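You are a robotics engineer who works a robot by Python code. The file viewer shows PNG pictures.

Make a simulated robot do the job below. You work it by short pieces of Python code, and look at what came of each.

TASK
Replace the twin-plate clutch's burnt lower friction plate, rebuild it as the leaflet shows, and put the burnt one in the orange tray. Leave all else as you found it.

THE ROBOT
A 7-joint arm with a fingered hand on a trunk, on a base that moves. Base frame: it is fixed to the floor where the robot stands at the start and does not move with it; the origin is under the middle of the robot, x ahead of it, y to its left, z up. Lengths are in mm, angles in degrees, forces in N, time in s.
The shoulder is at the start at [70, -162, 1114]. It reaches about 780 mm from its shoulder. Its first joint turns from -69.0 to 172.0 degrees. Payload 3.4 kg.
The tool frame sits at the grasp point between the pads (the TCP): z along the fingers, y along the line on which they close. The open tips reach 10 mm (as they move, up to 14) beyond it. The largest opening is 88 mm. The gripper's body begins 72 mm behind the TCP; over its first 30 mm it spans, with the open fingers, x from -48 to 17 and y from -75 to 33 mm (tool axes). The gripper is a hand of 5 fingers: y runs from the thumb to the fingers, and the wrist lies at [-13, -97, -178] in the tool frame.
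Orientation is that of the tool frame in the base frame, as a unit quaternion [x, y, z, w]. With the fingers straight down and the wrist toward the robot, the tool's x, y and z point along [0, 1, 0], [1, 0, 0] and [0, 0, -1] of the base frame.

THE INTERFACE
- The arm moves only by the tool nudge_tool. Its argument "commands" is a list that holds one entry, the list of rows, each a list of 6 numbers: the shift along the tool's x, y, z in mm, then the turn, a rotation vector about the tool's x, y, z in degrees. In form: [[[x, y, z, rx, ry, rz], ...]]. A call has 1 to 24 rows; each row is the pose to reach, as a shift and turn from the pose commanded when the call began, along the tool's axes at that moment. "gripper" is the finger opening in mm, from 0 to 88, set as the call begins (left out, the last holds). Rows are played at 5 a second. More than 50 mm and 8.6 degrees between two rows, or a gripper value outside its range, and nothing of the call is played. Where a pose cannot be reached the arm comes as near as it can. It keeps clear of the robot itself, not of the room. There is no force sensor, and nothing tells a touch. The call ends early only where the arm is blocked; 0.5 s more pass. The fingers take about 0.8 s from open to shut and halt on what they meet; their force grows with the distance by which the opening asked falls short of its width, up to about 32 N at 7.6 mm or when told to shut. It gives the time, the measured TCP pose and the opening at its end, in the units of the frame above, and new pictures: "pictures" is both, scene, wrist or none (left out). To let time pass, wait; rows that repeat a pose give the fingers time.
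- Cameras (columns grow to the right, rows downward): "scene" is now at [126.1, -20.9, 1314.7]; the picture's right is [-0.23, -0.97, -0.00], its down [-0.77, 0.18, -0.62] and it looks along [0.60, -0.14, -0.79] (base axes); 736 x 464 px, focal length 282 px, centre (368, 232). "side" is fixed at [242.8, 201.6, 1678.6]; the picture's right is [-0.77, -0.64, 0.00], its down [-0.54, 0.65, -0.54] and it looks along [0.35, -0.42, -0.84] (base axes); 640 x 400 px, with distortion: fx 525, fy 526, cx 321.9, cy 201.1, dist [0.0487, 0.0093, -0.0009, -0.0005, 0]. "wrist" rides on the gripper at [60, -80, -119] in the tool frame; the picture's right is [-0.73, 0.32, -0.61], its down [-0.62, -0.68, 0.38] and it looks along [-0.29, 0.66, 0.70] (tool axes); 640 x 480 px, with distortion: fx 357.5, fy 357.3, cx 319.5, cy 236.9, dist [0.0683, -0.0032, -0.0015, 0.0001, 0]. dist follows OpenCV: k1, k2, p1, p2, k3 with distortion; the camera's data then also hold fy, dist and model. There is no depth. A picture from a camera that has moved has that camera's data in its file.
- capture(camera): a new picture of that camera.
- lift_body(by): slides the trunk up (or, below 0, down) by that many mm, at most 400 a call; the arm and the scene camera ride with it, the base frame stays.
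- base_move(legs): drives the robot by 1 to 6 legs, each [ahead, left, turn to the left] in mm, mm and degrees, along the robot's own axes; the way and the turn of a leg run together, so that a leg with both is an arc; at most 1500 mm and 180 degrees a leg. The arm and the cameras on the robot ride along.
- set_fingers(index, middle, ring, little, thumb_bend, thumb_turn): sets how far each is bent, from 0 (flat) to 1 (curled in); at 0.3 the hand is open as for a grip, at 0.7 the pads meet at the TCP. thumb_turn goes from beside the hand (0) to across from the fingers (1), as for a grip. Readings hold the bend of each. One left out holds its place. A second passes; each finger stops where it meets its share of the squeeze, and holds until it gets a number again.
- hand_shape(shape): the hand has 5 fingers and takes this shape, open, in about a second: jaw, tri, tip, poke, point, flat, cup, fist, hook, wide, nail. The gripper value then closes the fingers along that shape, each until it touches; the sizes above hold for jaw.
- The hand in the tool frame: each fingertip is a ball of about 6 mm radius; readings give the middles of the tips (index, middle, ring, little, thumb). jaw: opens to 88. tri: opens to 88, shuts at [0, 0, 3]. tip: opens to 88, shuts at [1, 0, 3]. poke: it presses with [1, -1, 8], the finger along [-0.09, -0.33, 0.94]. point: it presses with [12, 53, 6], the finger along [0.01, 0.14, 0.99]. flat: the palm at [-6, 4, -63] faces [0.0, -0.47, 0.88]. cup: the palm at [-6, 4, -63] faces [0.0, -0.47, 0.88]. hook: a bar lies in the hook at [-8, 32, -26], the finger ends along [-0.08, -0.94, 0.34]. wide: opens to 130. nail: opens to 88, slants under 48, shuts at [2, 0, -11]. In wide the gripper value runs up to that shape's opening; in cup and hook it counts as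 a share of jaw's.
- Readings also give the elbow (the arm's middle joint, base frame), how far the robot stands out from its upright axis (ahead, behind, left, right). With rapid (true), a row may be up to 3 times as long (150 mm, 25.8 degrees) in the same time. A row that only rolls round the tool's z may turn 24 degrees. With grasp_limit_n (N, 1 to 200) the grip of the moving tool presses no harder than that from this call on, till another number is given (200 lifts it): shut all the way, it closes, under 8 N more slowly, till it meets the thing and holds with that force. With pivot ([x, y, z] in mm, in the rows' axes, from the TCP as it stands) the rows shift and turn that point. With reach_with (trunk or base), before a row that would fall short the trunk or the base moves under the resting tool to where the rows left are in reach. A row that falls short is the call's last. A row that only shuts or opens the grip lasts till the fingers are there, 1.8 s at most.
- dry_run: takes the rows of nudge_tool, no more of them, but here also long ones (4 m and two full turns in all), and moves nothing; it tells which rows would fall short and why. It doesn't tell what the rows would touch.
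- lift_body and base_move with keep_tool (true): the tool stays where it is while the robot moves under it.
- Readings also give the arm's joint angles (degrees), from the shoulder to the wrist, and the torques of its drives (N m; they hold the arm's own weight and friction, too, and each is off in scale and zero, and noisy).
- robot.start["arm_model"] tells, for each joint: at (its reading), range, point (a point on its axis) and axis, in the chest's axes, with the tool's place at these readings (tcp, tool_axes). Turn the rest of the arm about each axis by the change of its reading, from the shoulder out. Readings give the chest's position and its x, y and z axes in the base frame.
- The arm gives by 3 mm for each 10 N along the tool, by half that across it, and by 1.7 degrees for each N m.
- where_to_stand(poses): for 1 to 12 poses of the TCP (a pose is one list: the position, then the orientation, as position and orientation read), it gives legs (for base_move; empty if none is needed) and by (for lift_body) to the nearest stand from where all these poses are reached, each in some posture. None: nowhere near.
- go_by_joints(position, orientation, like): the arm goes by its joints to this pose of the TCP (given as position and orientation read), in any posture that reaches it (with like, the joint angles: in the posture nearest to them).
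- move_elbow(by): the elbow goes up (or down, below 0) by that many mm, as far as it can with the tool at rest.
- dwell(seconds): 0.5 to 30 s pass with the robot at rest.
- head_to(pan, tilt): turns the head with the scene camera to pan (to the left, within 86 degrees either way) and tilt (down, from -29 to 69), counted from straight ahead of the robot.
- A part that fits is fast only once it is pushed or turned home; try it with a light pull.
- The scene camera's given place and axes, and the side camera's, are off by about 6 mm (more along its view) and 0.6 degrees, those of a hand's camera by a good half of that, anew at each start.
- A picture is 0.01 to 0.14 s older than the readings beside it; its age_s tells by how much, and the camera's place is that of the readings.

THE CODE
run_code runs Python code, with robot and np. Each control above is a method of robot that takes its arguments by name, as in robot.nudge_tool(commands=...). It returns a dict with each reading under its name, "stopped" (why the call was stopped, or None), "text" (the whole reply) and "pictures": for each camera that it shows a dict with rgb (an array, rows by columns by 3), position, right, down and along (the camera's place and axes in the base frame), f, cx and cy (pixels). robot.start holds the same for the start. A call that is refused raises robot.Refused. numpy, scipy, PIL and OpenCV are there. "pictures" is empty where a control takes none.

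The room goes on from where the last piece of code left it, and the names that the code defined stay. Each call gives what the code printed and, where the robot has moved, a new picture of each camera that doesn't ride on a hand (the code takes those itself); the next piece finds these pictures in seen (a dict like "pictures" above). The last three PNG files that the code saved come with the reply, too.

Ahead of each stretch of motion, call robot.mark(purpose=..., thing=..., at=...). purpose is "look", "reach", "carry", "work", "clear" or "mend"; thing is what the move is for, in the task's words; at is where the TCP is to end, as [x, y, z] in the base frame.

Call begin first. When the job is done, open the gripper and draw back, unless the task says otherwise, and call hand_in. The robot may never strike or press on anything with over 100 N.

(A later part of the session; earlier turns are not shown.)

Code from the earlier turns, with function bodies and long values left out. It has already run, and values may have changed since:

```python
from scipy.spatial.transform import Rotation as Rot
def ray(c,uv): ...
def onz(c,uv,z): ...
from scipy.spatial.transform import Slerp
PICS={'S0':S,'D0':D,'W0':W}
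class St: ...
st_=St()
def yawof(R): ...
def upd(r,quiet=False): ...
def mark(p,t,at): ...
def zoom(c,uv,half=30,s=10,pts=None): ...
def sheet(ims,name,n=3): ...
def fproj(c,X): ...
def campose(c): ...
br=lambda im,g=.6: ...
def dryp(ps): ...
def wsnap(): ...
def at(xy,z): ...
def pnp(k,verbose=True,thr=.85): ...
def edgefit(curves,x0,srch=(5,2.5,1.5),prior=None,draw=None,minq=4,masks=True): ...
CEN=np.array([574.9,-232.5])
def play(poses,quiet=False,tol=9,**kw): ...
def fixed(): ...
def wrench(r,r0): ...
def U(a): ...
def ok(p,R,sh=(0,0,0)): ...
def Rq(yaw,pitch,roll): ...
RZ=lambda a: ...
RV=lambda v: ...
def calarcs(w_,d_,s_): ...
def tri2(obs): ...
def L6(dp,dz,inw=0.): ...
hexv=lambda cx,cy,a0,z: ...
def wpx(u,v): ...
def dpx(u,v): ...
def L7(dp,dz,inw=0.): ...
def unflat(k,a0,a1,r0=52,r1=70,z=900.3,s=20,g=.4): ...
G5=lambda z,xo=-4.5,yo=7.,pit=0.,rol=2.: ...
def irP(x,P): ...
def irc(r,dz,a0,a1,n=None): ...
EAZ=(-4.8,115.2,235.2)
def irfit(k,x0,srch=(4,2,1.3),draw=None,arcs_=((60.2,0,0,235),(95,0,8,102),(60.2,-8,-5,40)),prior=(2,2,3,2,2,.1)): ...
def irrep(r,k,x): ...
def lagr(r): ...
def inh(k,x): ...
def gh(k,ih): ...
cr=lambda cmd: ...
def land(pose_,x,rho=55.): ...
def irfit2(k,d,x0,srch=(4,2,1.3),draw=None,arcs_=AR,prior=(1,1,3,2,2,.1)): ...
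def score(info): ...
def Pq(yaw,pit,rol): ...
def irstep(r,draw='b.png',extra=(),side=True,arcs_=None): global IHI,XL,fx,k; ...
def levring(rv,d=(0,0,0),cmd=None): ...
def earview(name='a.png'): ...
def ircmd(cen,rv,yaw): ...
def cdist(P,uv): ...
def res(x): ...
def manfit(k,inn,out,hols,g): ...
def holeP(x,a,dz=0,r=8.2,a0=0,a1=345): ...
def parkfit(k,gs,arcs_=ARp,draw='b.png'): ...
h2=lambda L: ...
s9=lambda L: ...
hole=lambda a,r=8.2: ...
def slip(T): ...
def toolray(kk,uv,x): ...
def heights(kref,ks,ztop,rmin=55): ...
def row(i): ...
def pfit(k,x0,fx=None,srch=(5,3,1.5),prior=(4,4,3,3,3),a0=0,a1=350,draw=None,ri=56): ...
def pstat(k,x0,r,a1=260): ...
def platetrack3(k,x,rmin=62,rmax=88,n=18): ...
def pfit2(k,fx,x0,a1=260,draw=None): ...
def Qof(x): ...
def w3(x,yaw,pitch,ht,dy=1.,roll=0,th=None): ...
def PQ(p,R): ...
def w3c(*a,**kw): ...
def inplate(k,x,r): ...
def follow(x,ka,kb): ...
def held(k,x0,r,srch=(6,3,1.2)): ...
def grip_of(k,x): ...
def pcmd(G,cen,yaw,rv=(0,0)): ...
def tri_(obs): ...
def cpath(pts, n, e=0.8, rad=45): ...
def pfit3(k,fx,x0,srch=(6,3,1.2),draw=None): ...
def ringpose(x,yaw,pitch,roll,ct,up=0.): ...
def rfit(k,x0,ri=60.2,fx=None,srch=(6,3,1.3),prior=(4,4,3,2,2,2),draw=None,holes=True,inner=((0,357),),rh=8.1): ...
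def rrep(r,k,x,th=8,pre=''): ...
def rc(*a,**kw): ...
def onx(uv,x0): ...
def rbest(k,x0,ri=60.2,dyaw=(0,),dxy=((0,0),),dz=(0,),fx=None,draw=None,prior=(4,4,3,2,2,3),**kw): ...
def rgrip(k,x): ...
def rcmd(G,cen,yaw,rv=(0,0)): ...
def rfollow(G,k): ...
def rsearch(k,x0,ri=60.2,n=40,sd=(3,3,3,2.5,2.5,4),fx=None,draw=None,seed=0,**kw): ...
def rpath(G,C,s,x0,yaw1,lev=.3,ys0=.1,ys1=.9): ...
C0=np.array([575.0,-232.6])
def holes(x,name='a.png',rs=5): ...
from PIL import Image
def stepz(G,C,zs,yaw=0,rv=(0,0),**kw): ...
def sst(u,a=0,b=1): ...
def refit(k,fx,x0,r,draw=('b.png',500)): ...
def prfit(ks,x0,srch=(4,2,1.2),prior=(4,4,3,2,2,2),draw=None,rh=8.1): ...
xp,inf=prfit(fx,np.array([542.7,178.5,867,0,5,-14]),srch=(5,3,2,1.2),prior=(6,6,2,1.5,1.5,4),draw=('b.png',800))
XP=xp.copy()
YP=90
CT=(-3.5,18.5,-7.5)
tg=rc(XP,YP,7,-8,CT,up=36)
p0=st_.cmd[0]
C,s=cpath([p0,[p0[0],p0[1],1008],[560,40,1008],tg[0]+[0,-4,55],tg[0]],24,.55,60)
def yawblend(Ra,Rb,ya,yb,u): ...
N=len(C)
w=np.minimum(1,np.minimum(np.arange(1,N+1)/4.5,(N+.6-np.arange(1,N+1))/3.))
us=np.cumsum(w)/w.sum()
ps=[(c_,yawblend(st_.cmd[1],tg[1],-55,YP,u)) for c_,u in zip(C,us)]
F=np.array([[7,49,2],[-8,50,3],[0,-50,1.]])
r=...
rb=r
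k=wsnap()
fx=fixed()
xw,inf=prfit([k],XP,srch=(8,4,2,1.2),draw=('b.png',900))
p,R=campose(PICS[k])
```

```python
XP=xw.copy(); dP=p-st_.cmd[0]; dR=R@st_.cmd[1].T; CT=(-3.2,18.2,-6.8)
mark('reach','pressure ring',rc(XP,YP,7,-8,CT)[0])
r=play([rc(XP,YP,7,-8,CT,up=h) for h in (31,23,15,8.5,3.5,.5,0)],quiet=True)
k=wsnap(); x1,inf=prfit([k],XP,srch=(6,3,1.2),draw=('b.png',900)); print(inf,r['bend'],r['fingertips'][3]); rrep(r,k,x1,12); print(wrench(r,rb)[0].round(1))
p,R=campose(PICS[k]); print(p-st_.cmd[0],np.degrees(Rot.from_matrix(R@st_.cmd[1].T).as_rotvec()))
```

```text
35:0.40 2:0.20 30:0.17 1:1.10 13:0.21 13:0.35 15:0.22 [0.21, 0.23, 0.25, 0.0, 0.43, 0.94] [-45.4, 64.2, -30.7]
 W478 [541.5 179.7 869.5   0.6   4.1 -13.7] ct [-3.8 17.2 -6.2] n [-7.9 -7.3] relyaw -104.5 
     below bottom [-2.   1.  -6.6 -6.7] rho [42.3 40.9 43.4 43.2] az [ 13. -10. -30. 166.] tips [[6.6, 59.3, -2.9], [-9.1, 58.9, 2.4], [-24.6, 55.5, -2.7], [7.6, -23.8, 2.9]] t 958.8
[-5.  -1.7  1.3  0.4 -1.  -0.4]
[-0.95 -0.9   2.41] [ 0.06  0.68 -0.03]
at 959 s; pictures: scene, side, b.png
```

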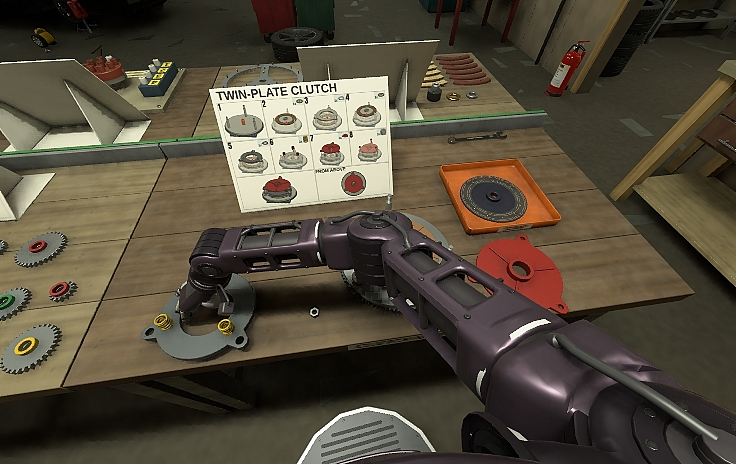

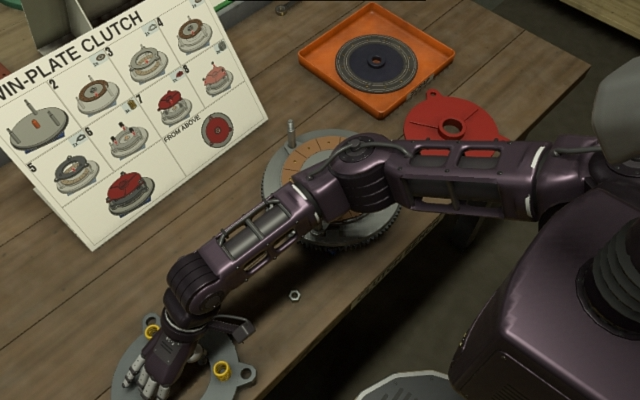

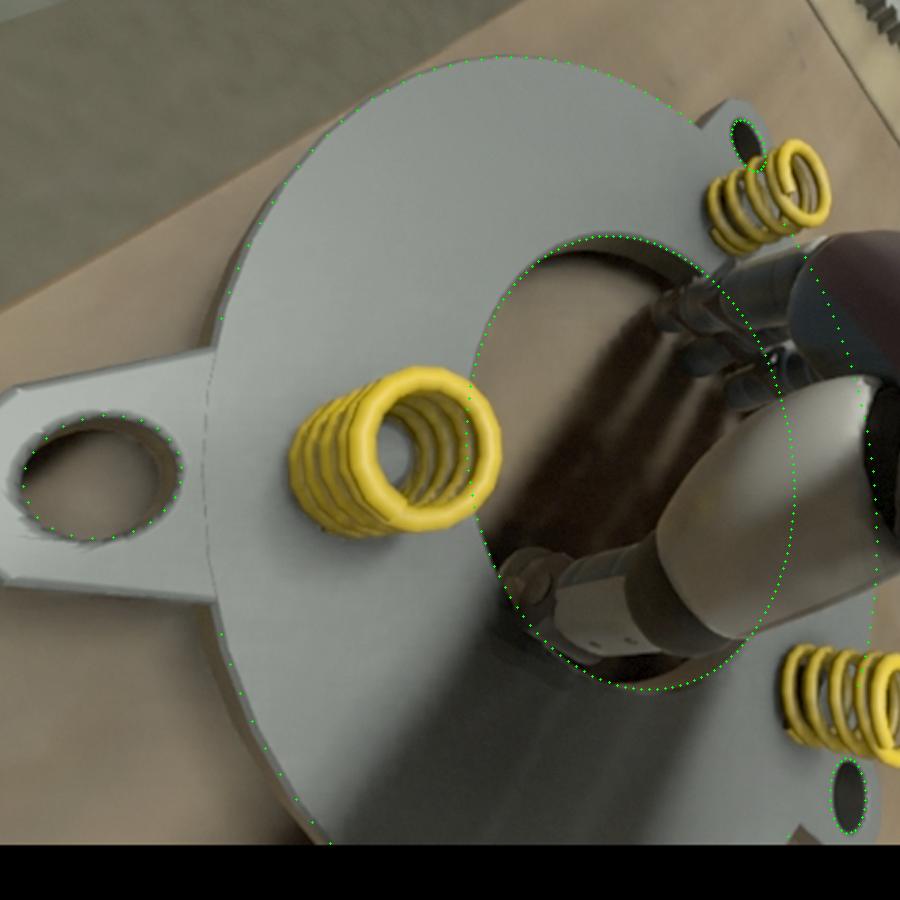

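```python
mark('reach','pressure ring',st_.cmd[0]); rb=r
r=upd(robot.set_fingers(index=0.,middle=0.,ring=0.,thumb_bend=0.,thumb_turn=.97),True)
k=wsnap(); x2,inf=prfit([k],x1,srch=(10,6,3,1.2),draw=('b.png',900)); print(inf,r['bend'],r['fingertips'][3]); rrep(r,k,x2,12); print(wrench(r,rb)[0].round(1))
p,R=campose(PICS[k]); print(p-st_.cmd[0],np.degrees(Rot.from_matrix(R@st_.cmd[1].T).as_rotvec()))
```

```text
27:0.50 1:0.11 32:0.23 3:0.18 13:0.31 15:0.34 16:0.15 [0.19, 0.18, 0.22, 0.0, 0.36, 0.95] [-45.4, 64.2, -30.7]
 W479 [543.7 181.1 868.4   0.6   4.2 -13. ] ct [-4.4 19.1 -6.9] n [-8.  -7.9] relyaw -104.1 
     below bottom [-3.7  1.9 -5.4 -4.4] rho [45.9 45.9 45.1 46.3] az [ 15.  -7. -27. 168.] tips [[8.2, 64.0, -6.6], [-8.4, 66.2, 1.2], [-24.3, 59.9, -3.1], [6.8, -24.7, 5.4]] t 960.0
[ 1.   4.3 -1.1 -0.   0.2 -0.1]
[ 0.81 -1.62  0.99] [-0.55  0.61  0.31]
at 960 s; pictures: scene, side, b.png
```

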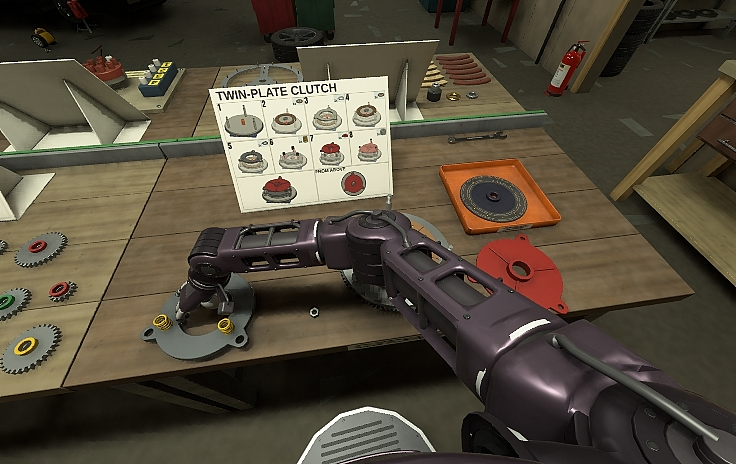

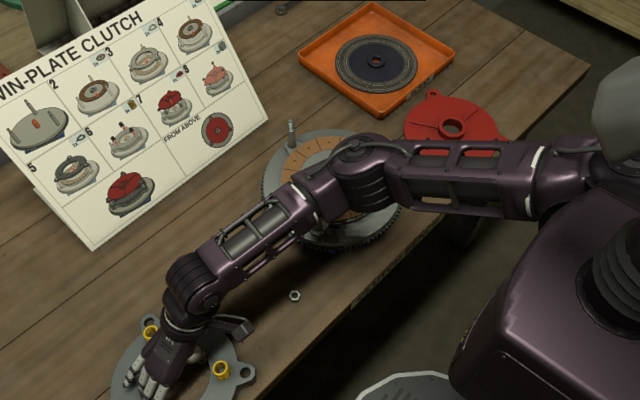

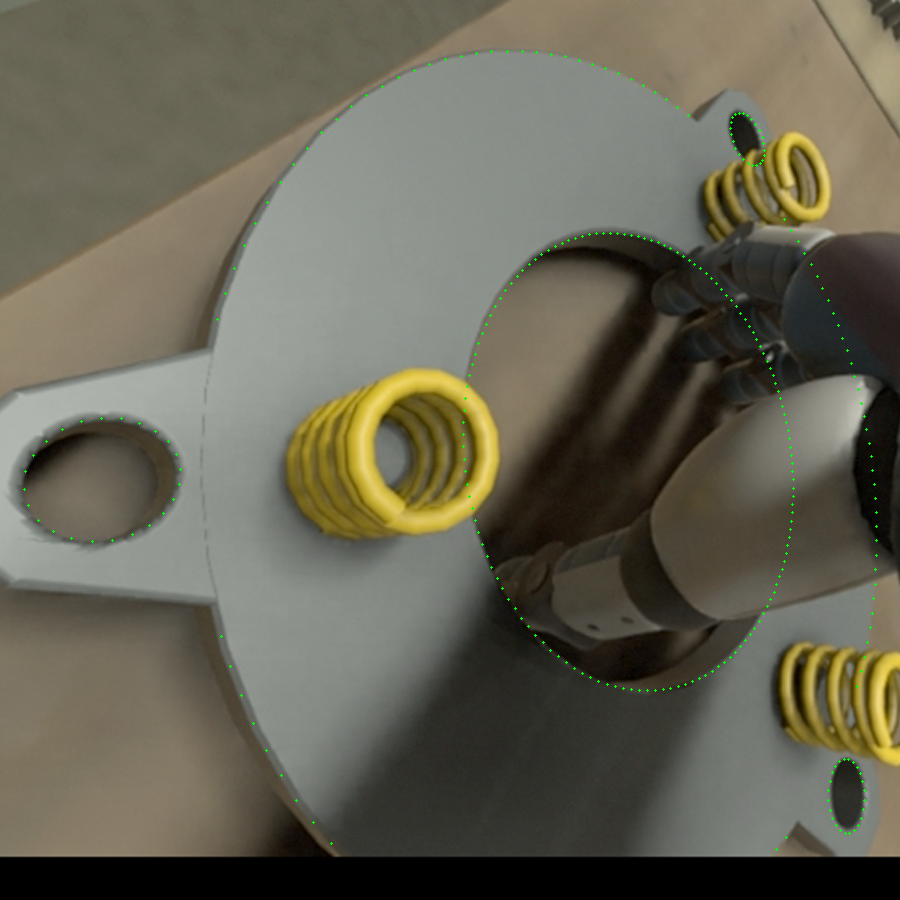

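```python
G=rgrip(k,x2); mark('carry','pressure ring',rcmd(G,at(CEN,925),0)[0])
p0,R0=st_.cmd
r=play([(p0+[0,0,h],R0) for h in (2,5,8.5,12,15.5,19,22,24)],quiet=True,tol=16)
ka=k; k=wsnap(); xg=rfollow(G,k); print(xg)
x3,inf=prfit([k],xg,srch=(12,8,4,2,1.2),prior=(6,6,6,5,5,3),draw=('b.png',900)); print(inf,r['bend']); rrep(r,k,x3,12); print(wrench(r,rb)[0].round(1))
p,R=campose(PICS[k]); print(p-st_.cmd[0],np.degrees(Rot.from_matrix(R@st_.cmd[1].T).as_rotvec()))
```

```text
[542.3  180.94 893.46   1.07   4.42 -13.35]
33:0.27 4:0.22 25:0.34 5:0.66 14:0.45 16:0.39 13:0.17 [0.18, 0.16, 0.2, 0.0, 0.35, 1.0]
 W480 [544.2 183.2 893.7   1.2   5.1 -12. ] ct [-6.4 21.4 -7.3] n [-8.7 -8. ] relyaw -102.7 
     below bottom [-4.3  1.  -7.8 -4.5] rho [46.  46.4 43.6 46.5] az [ 16.  -7. -26. 169.] tips [[6.7, 66.1, -7.9], [-10.5, 68.8, -0.2], [-24.7, 61.1, -5.8], [4.2, -22.9, 5.1]] t 962.7
[ 3.2  3.1 13.9  0.2  0.5  0.3]
[-0.71 -1.7   1.9 ] [-0.13  0.84 -0.1 ]
at 963 s; pictures: scene, side, b.png
```

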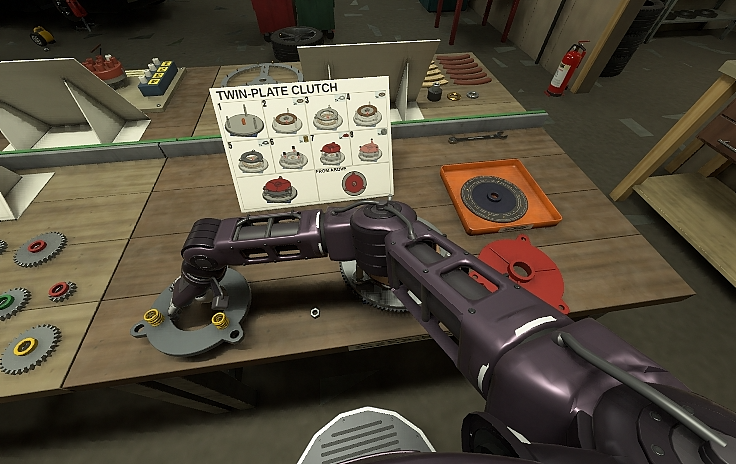

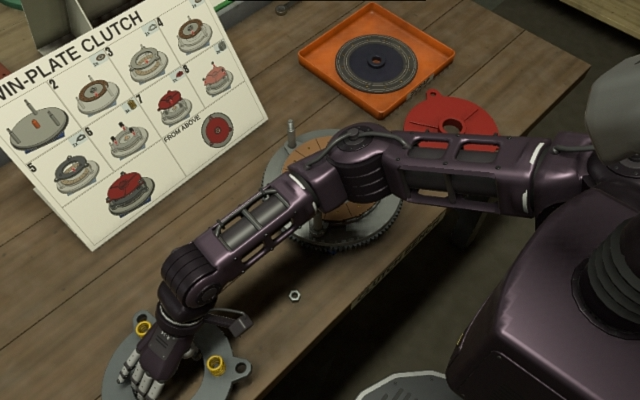

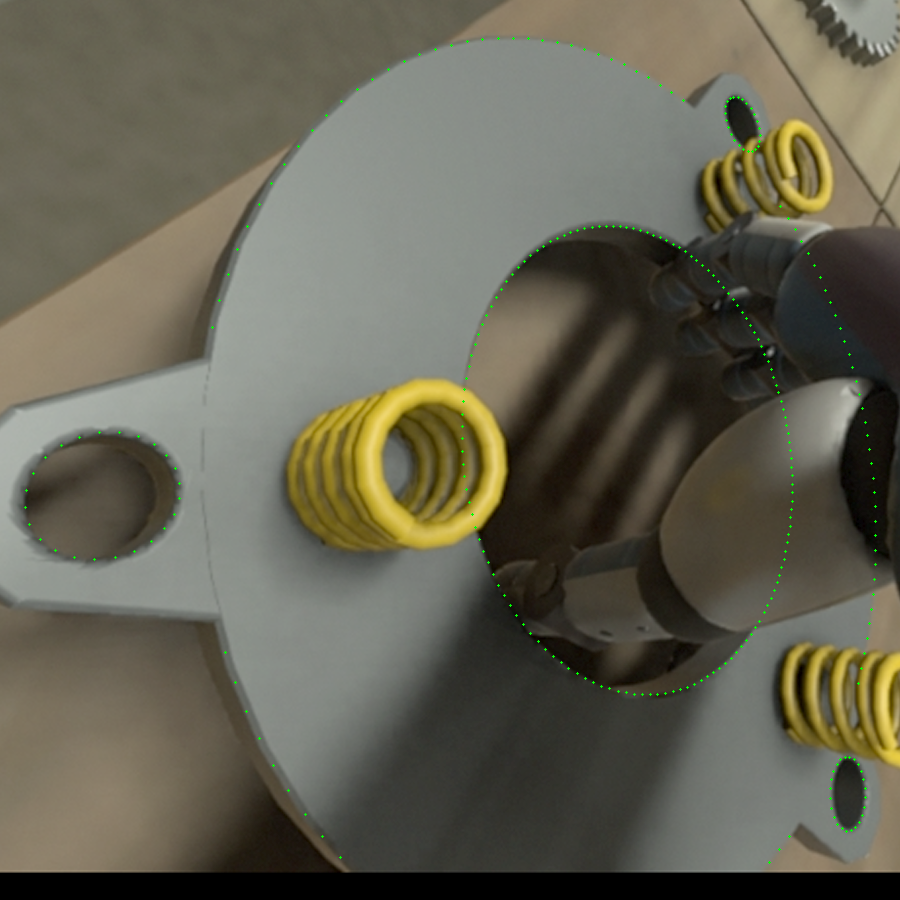

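```python
G=rgrip(k,x3); G['dP']=np.array([-.5,-1.,1.]); 
C,s=cpath([x3[:3],[545,176,955],[553,70,1000]],14,.75,50)
ps=rpath(G,C,s,x3,-5,lev=.6,ys0=.1,ys1=1.)
print(ps[0][0]-st_.cmd[0],C.round().tolist()); print(dryp(ps+[rcmd(G,at(C0,1003),0),rcmd(G,at(C0,925),0)]).split('fingertips')[0])
r=play(ps,quiet=True,tol=16)
k=wsnap(); xg=rfollow(G,k); print(xg)
x4,inf=prfit([k],xg,srch=(12,8,4,2,1.2),prior=(6,6,6,5,5,3),draw=('b.png',700)); print(inf,r['bend']); rrep(r,k,x4,12)
```

```text
[-0.15 -1.26  5.71] [[544.0, 183.0, 898.0], [544.0, 182.0, 907.0], [545.0, 180.0, 917.0], [545.0, 176.0, 930.0], [545.0, 169.0, 943.0], [546.0, 159.0, 955.0], [547.0, 146.0, 966.0], [548.0, 132.0, 974.0], [549.0, 118.0, 980.0], [550.0, 104.0, 986.0], [551.0, 92.0, 991.0], [552.0, 82.0, 995.0], [553.0, 74.0, 998.0], [553.0, 70.0, 1000.0]]
every row is in reach

[551.92  70.1  999.03   0.41  -0.13  -4.89]
38:0.26 3:0.58 27:0.27 11:0.11 14:0.29 11:0.11 10:0.17 [0.18, 0.16, 0.2, 0.0, 0.35, 1.0]
 W481 [551.2  69.9 998.4   0.8   0.8  -4.6] ct [-5.5 21.3 -6.8] n [-9.5 -8.5] relyaw -101.7 
     below bottom [-5.8  1.3 -8.3 -4.7] rho [46.3 46.8 44.  46.1] az [ 16.  -7. -26. 170.] tips [[7.1, 66.2, -9.4], [-10.0, 69.3, 0.3], [-24.7, 61.1, -5.8], [5.0, -22.4, 5.6]] t 965.9
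at 966 s; pictures: scene, side, b.png
```

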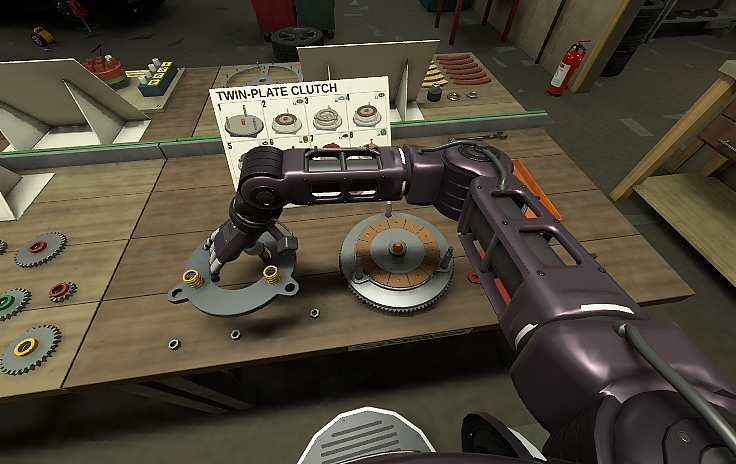

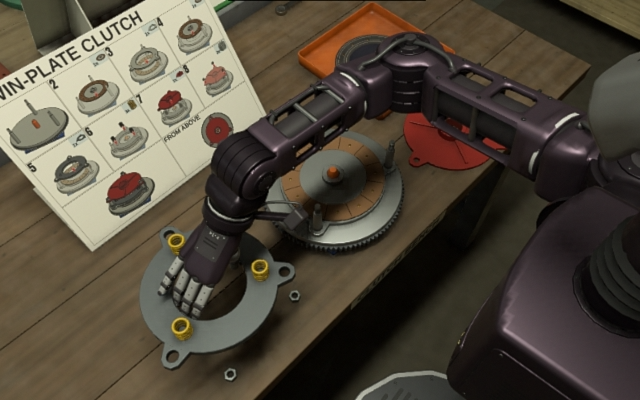

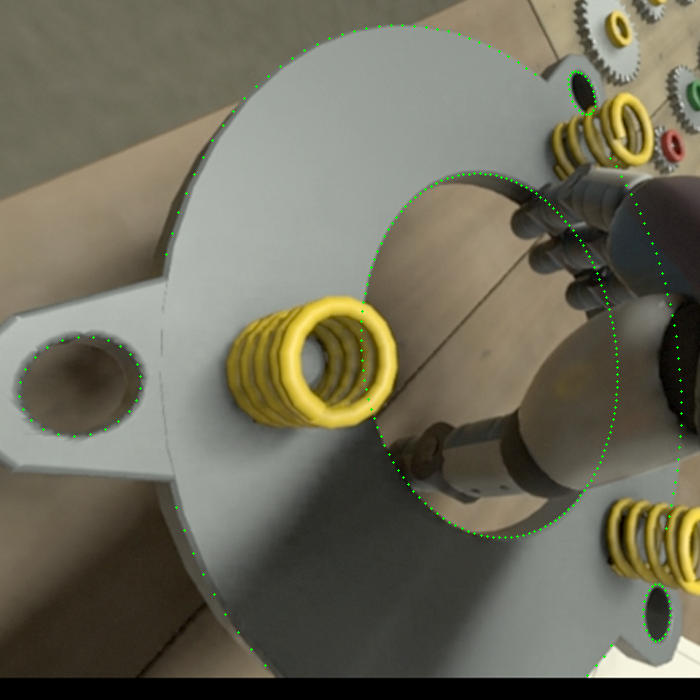

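```python
G=rgrip(k,x4)
C,s=cpath([x4[:3],[556,10,1005],[573,-212,1005],at(C0,994)],17,.8,25)
ps=rpath(G,C,s,x4,0,lev=.4,ys0=.05,ys1=.85)
print(ps[0][0]-st_.cmd[0]); print(dryp(ps+[rcmd(G,at(C0,925),0)]).split('fingertips')[0])
r=play(ps,quiet=True,tol=16); rb=r
k=wsnap(); pnp(k); fx=fixed(); xg=rfollow(G,k); print(xg)
x5w,inf=prfit([k],xg,srch=(8,4,2,1.2),prior=(6,6,6,5,5,3)); print(inf,r['bend']); rrep(r,k,x5w,12)
x5f,inf=prfit(fx,x5w,srch=(3,2,1.2),draw=('b.png',700)); print(x5f,inf)
```

```text
[ 0.48 -5.98  0.66]
every row is in reach

W482 n 10 med 0.28 sg [0.46 0.53 0.34] tcp [ 576.86 -255.85  990.15] -cmd [ 0.08 -1.48  0.38] rot [0.19 0.45 0.12]
[ 576.54 -233.2   994.48   -0.08   -0.26    0.1 ]
15:0.41 1:0.06 2:0.41 3:0.42 4:0.34 0 7:0.30 [0.0, 0.0, 0.0, 0.0, 0.06, 0.95]
 W482 [ 576.9 -233.4  993.1    1.1   -1.4   -0.9] ct [-5.6 21.3 -5.3] n [-8.1 -9.4] relyaw -102.6 
     below bottom [-15.1 -12.6 -18.5 -25.2] rho [63.9 69.8 66.1 87.7] az [ 16.  -2. -17. 172.] tips [[9.6, 81.4, -20.9], [-9.6, 90.0, -17.0], [-27.4, 82.5, -19.2], [6.6, -66.6, -5.8]] t 970.5
[ 574.21 -234.21  990.66   -1.61   -0.72   -2.67] 71:0.43 12:0.50 12:0.39 10:0.29 10:0.52 3:0.33 4:0.53 54:0.48 7:0.28 16:0.30 10:0.24 2:0.15 4:0.24 14:0.25
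at 971 s; pictures: scene, side, b.png
```

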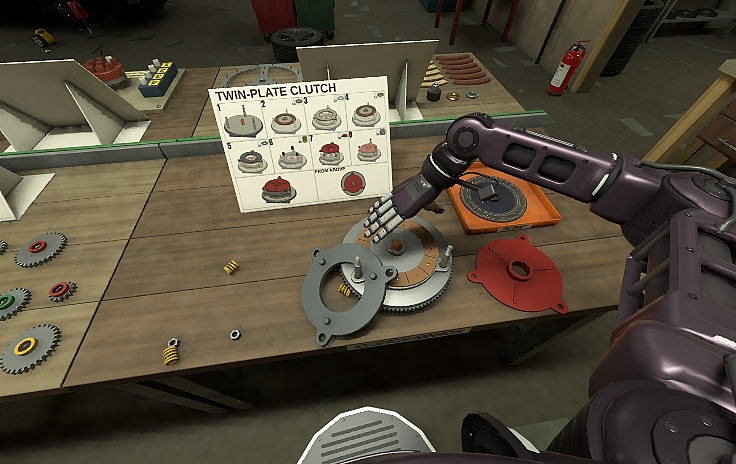

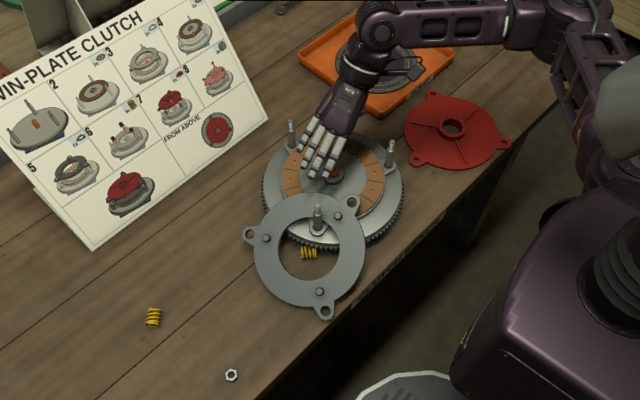

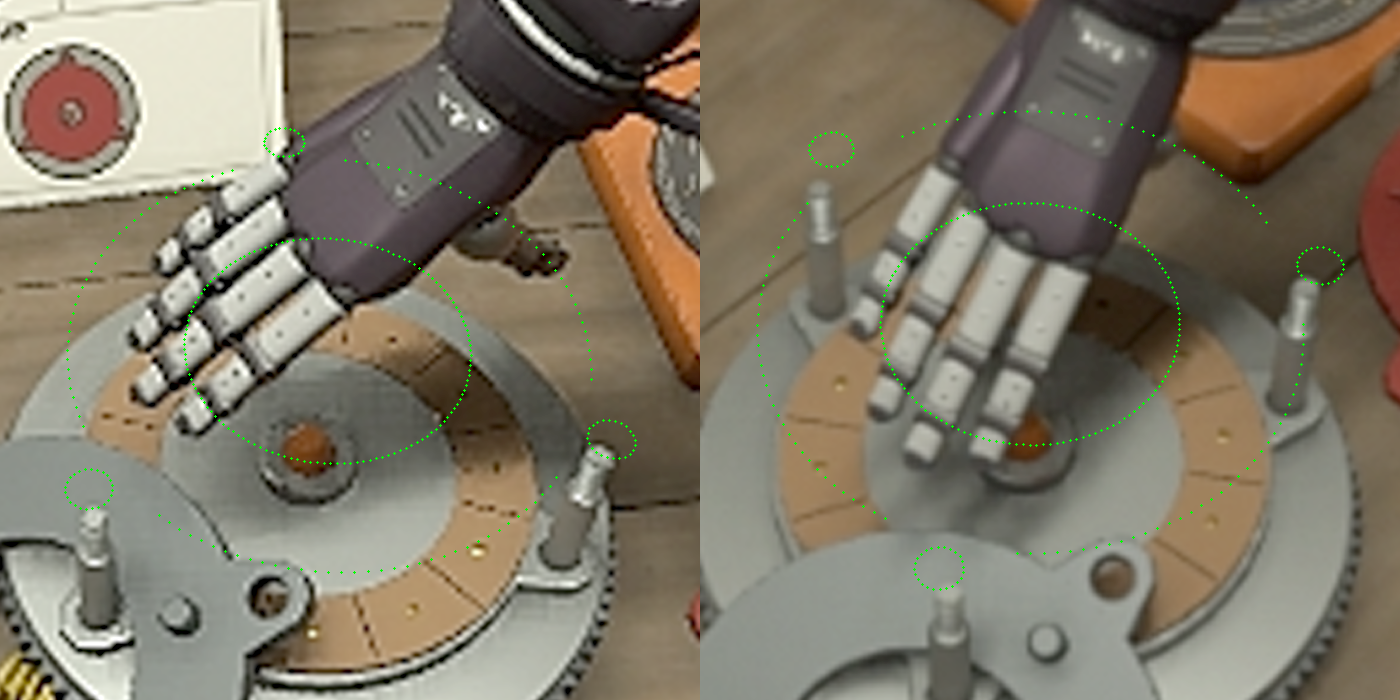

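```python
S_,D_=fx
print(st_.r['text'])
Image.fromarray(br(PICS[S_]['rgb'][200:400,130:470],.8)).resize((1700,1000),Image.LANCZOS).save('a.png')
Image.fromarray(br(PICS[D_]['rgb'][110:400,120:440],.7)).resize((1280,1160),Image.LANCZOS).save('b.png')
Image.fromarray(br(PICS[k]['rgb'],.8)).resize((1280,960),Image.LANCZOS).save('w.png')
```

```text
time: 970.5
position: [577.7, -255.7, 988.8]
orientation: [-0.108, 0.988, -0.064, 0.093]
finger_gap: 132.5
shape: fingers
bend: [0.0, 0.0, 0.0, 0.0, 0.06, 0.95]
fingertips: [[9.6, 81.4, -20.9], [-9.6, 90.0, -17.0], [-27.4, 82.5, -19.2], [-45.4, 64.2, -30.7], [6.6, -66.6, -5.8]]
joint angles: [74.4, 59.5, -78.5, 103.3, 103.0, -68.5, -66.8]
joint torques: [7.76, 0.64, 1.6, 0.01, 0.41, 0.22, -0.07]
elbow: [363.7, -483.1, 1184.2]
joints allow a turn about the tool's z of: [100.0, -140.0]
trunk travel left (down, up): [-714.0, 226.0]
robot x, y, heading: [115.7, -66.7, 0.1]
stands out: [509.0, 261.0, 261.0, 484.0]
chest position: [117.7, -70.4, 1228.4]
chest axes: [[1.0, 0.0004, -0.0007], [-0.0004, 1.0, 0.0019], [0.0007, -0.0019, 1.0]]
head pan, tilt: [-13.2, 52.0]
at 971 s; pictures: a.png, b.png, w.png
```

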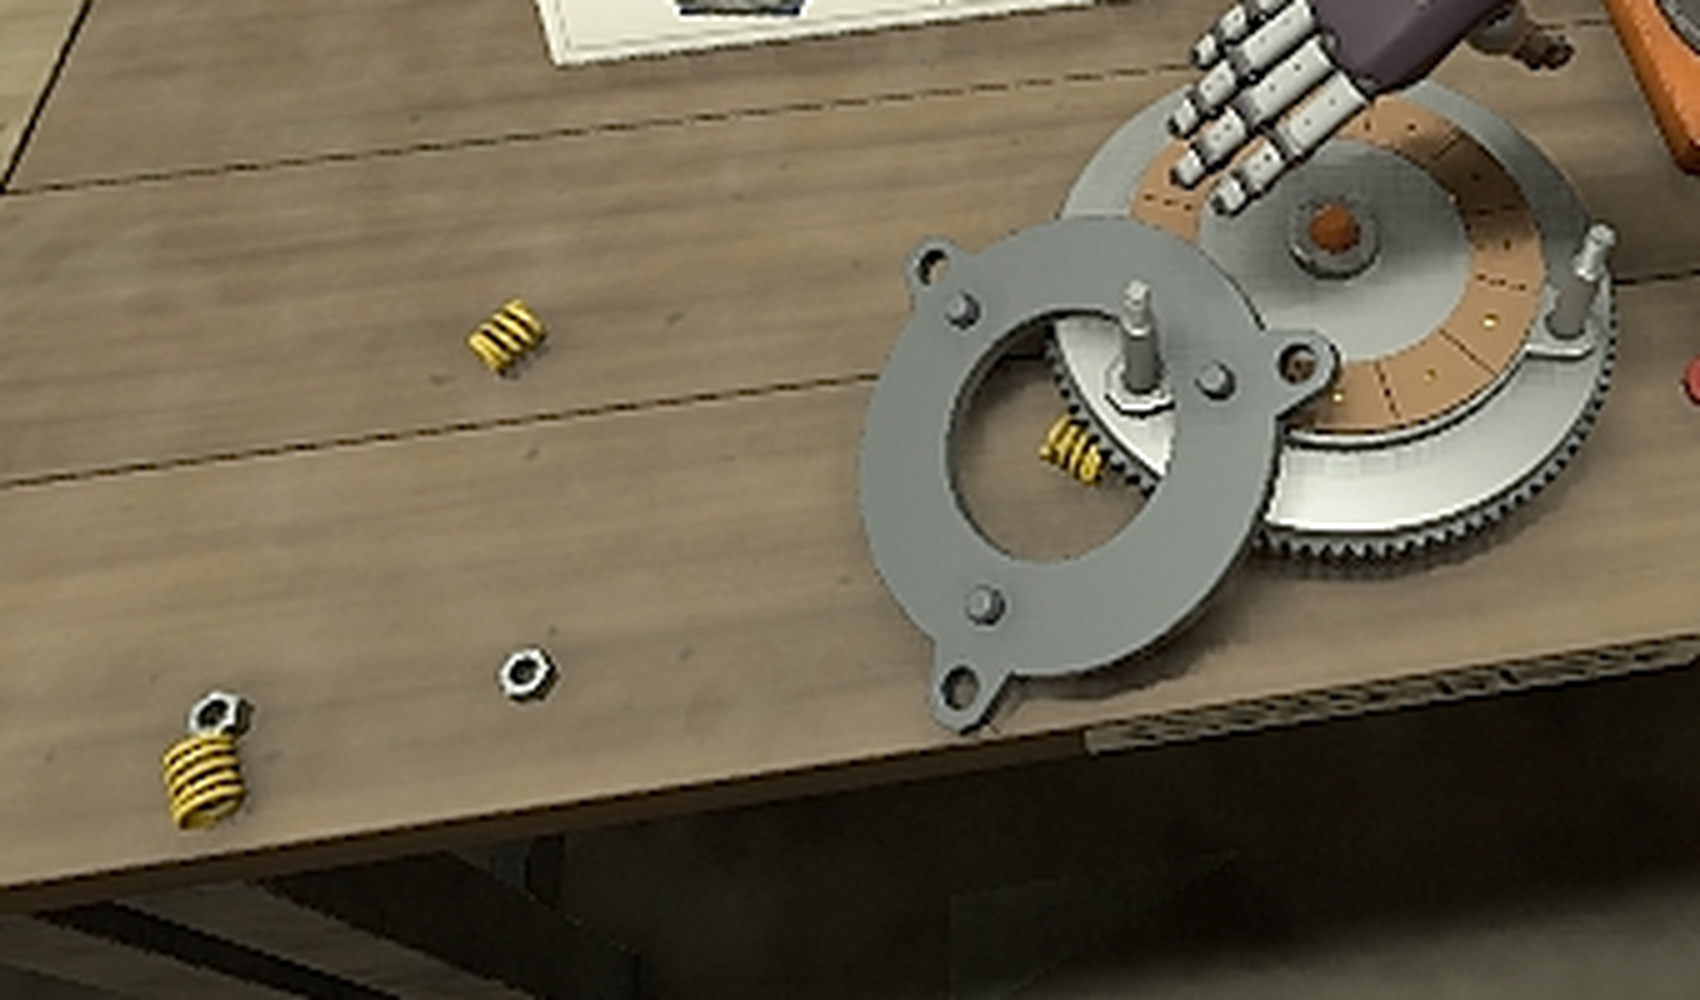

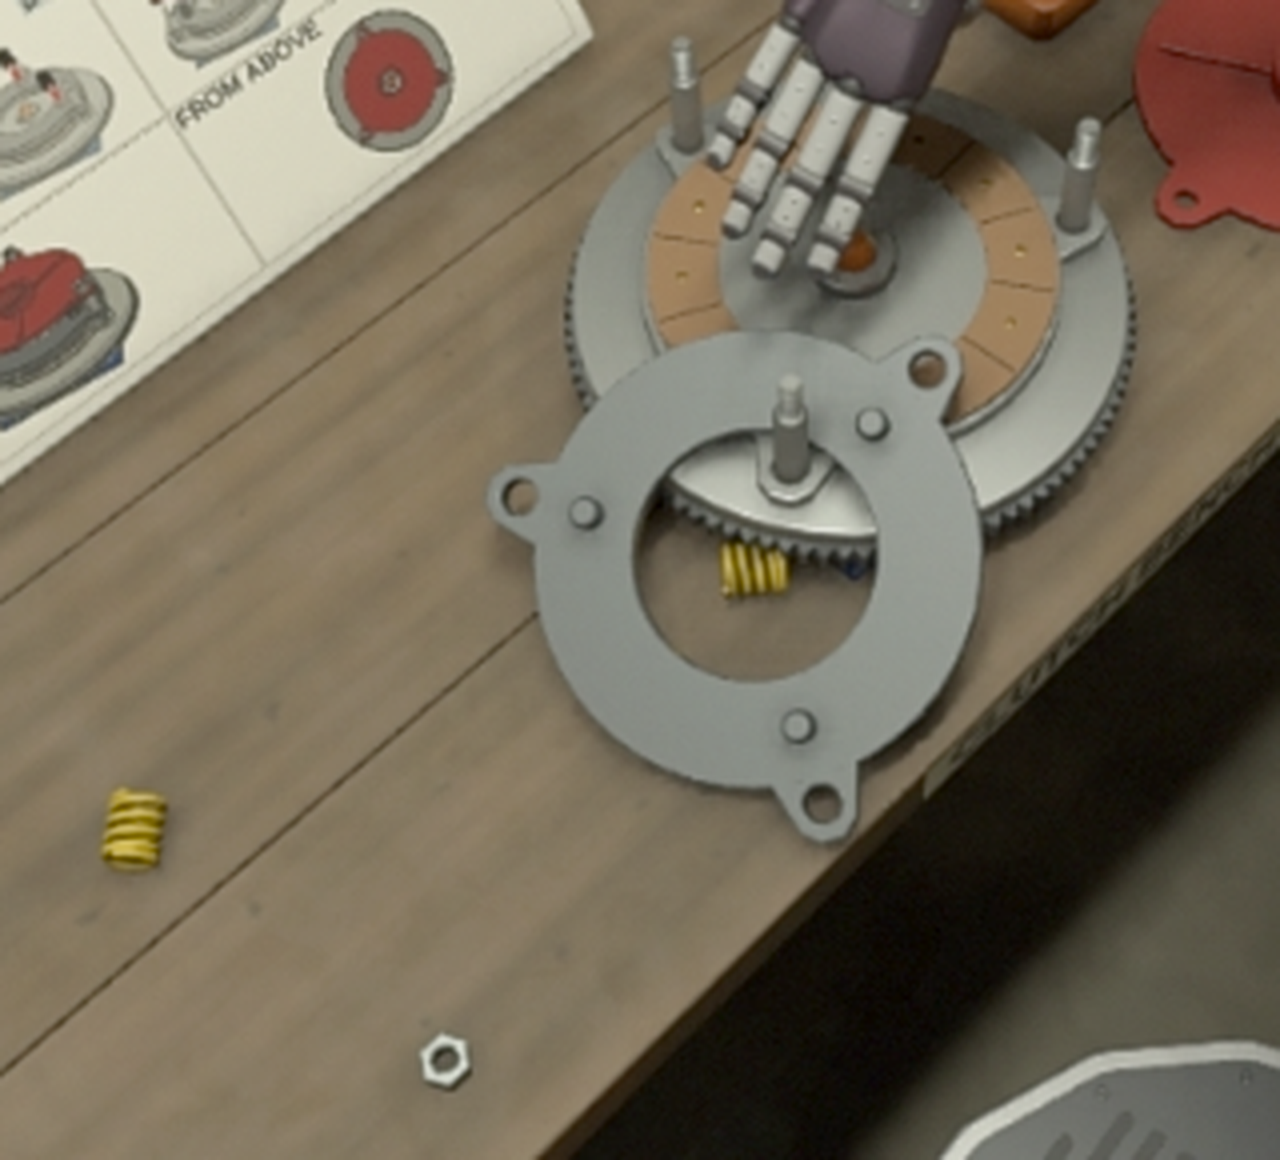

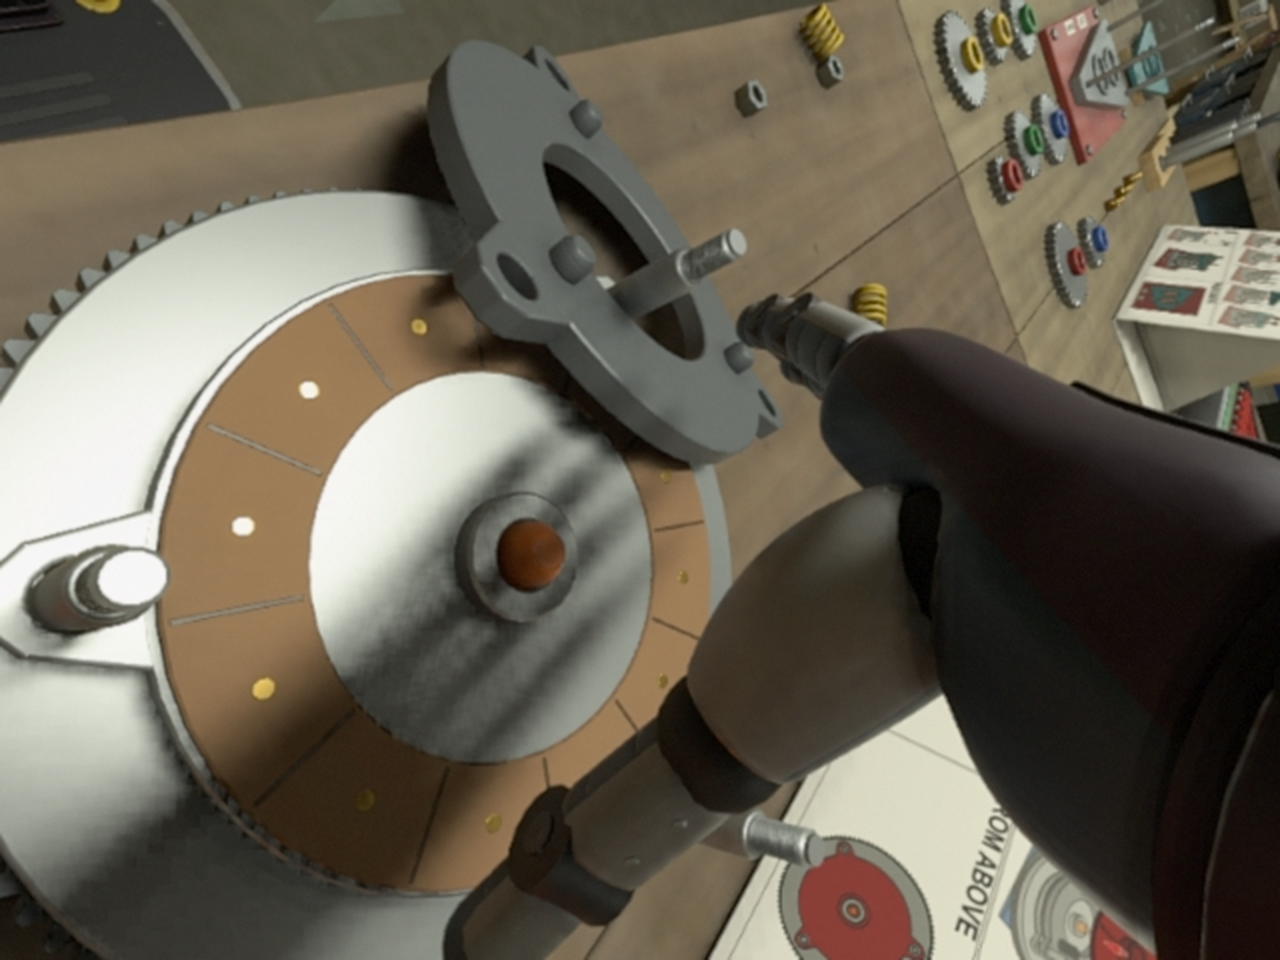

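```python
Sx=lambda u,v:np.array([130+(u+.5)/5-.5,200+(v+.5)/5-.5]); Dx=lambda u,v:np.array([120+(u+.5)/4-.5,110+(v+.5)/4-.5])
def tri2(obs):
    A=np.zeros((3,3)); b=np.zeros(3)
    for c,uv in obs:
        v=ray(c,np.array(uv,float)); v=v/np.linalg.norm(v); M=np.eye(3)-np.outer(v,v); A+=M; b+=M@c['position']
    X=np.linalg.solve(A,b); return X,[np.round(fproj(c,X[None])[0]-uv,1).tolist() for c,uv in obs]
cS,cD,cW=PICS[S_],PICS[D_],PICS[k]
H=[]
for a,b,w in (((934,266),(520,495),(767,404)),((1297,364),(928,368),(517,276)),((960,688),(822,803),(556,73))):
    X,e=tri2([(cS,Sx(*a)),(cD,Dx(*b)),(cW,(np.array(w)+.5)/2-.5)]); H.append(X); print(X,e)
H=np.array(H); c0=H.mean(0); n=np.cross(H[1]-H[0],H[2]-H[0]); n*=np.sign(n[2])/np.linalg.norm(n); print(c0,n,np.degrees(np.arccos(n[2])),np.degrees(np.arctan2(n[1],n[0])),np.linalg.norm(H-c0,axis=1))
ax=np.cross([0,0,1],n); rv=ax/np.linalg.norm(ax)*np.degrees(np.arccos(n[2])); L=(H-c0)@RV(rv); az=np.degrees(np.arctan2(L[:,1],L[:,0])); print(az)
x0=np.r_[c0,rv[:2],np.mean((az+4.8+60)%120-60)]
xp,inf=prfit([S_,D_,k],x0,srch=(4,2,1.2),draw=('b.png',600)); print(xp,inf)
for nm,a,b in (('S1',(507,336),(136,830)),('S3',(1073,452),(755,571)),('nutB',(527,672),(445,1058))): print(nm,tri2([(cS,Sx(*a)),(cD,Dx(*b))]))
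print('S2',tri2([(cS,Sx(203,780)),(cW,np.array([823,32])/2)]),'nutC',onz(cS,Sx(215,714),862))
```

```text
[614.41 -59.45 895.3 ] [[-0.2, -0.2], [0.1, -0.0], [-0.4, -0.1]]
[ 503.33 -194.97  943.4 ] [[-0.1, -0.2], [0.1, 0.1], [-0.2, -0.0]]
[435.16 -44.68 866.97] [[-0.1, -0.0], [0.3, 0.0], [0.1, 0.3]]
[517.63 -99.7  901.89] [-0.11  0.41  0.91] 25.155897489390895 104.88330394384512 [105.02 104.9  105.11]
[ 23.38 -96.53 143.48]
[517.85 -99.31 901.24 -24.29  -6.54  28.43] 135:0.20 36:0.29 36:0.12 34:0.27 19:0.21 24:0.25 24:0.26 136:0.29 36:0.25 36:0.30 33:0.43 24:0.20 24:0.12 24:0.14 112:0.41 26:0.65 34:0.26 10:0.21 0 21:0.42 17:0.23
S1 (array([641.3 , 138.1 , 863.16]), [[-0.0, 0.2], [-0.1, -0.2]])
S3 (array([ 523.03, -105.36,  869.31]), [[0.0, -0.2], [0.1, 0.2]])
nutB (array([483.41, 122.5 , 857.92]), [[0.0, -0.2], [0.1, 0.2]])
S2 (array([468.22, 238.16, 862.09]), [[-0.3, -0.6], [-0.7, -0.4]]) nutC [491.82 237.67 862.  ]
at 971 s; pictures: b.png
```

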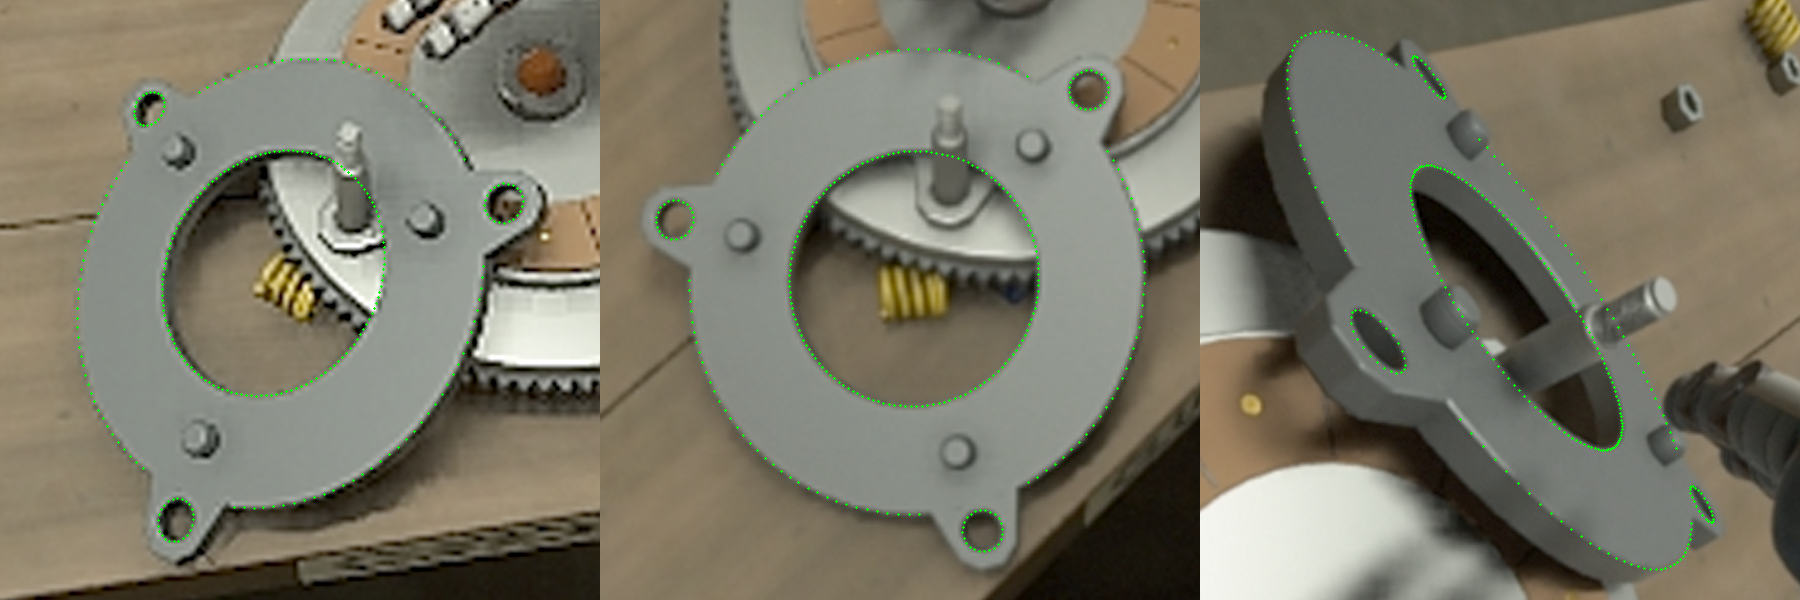

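```python
XP=xp.copy(); XP[2]=901.5
t=[]
for kk in ('W477','W479','W466','W469'):
    t.append(br(zoom(PICS[kk],(310,380),95,4),.55))
sheet(t,'a.png',2)
```

```text
at 971 s; pictures: a.png
```

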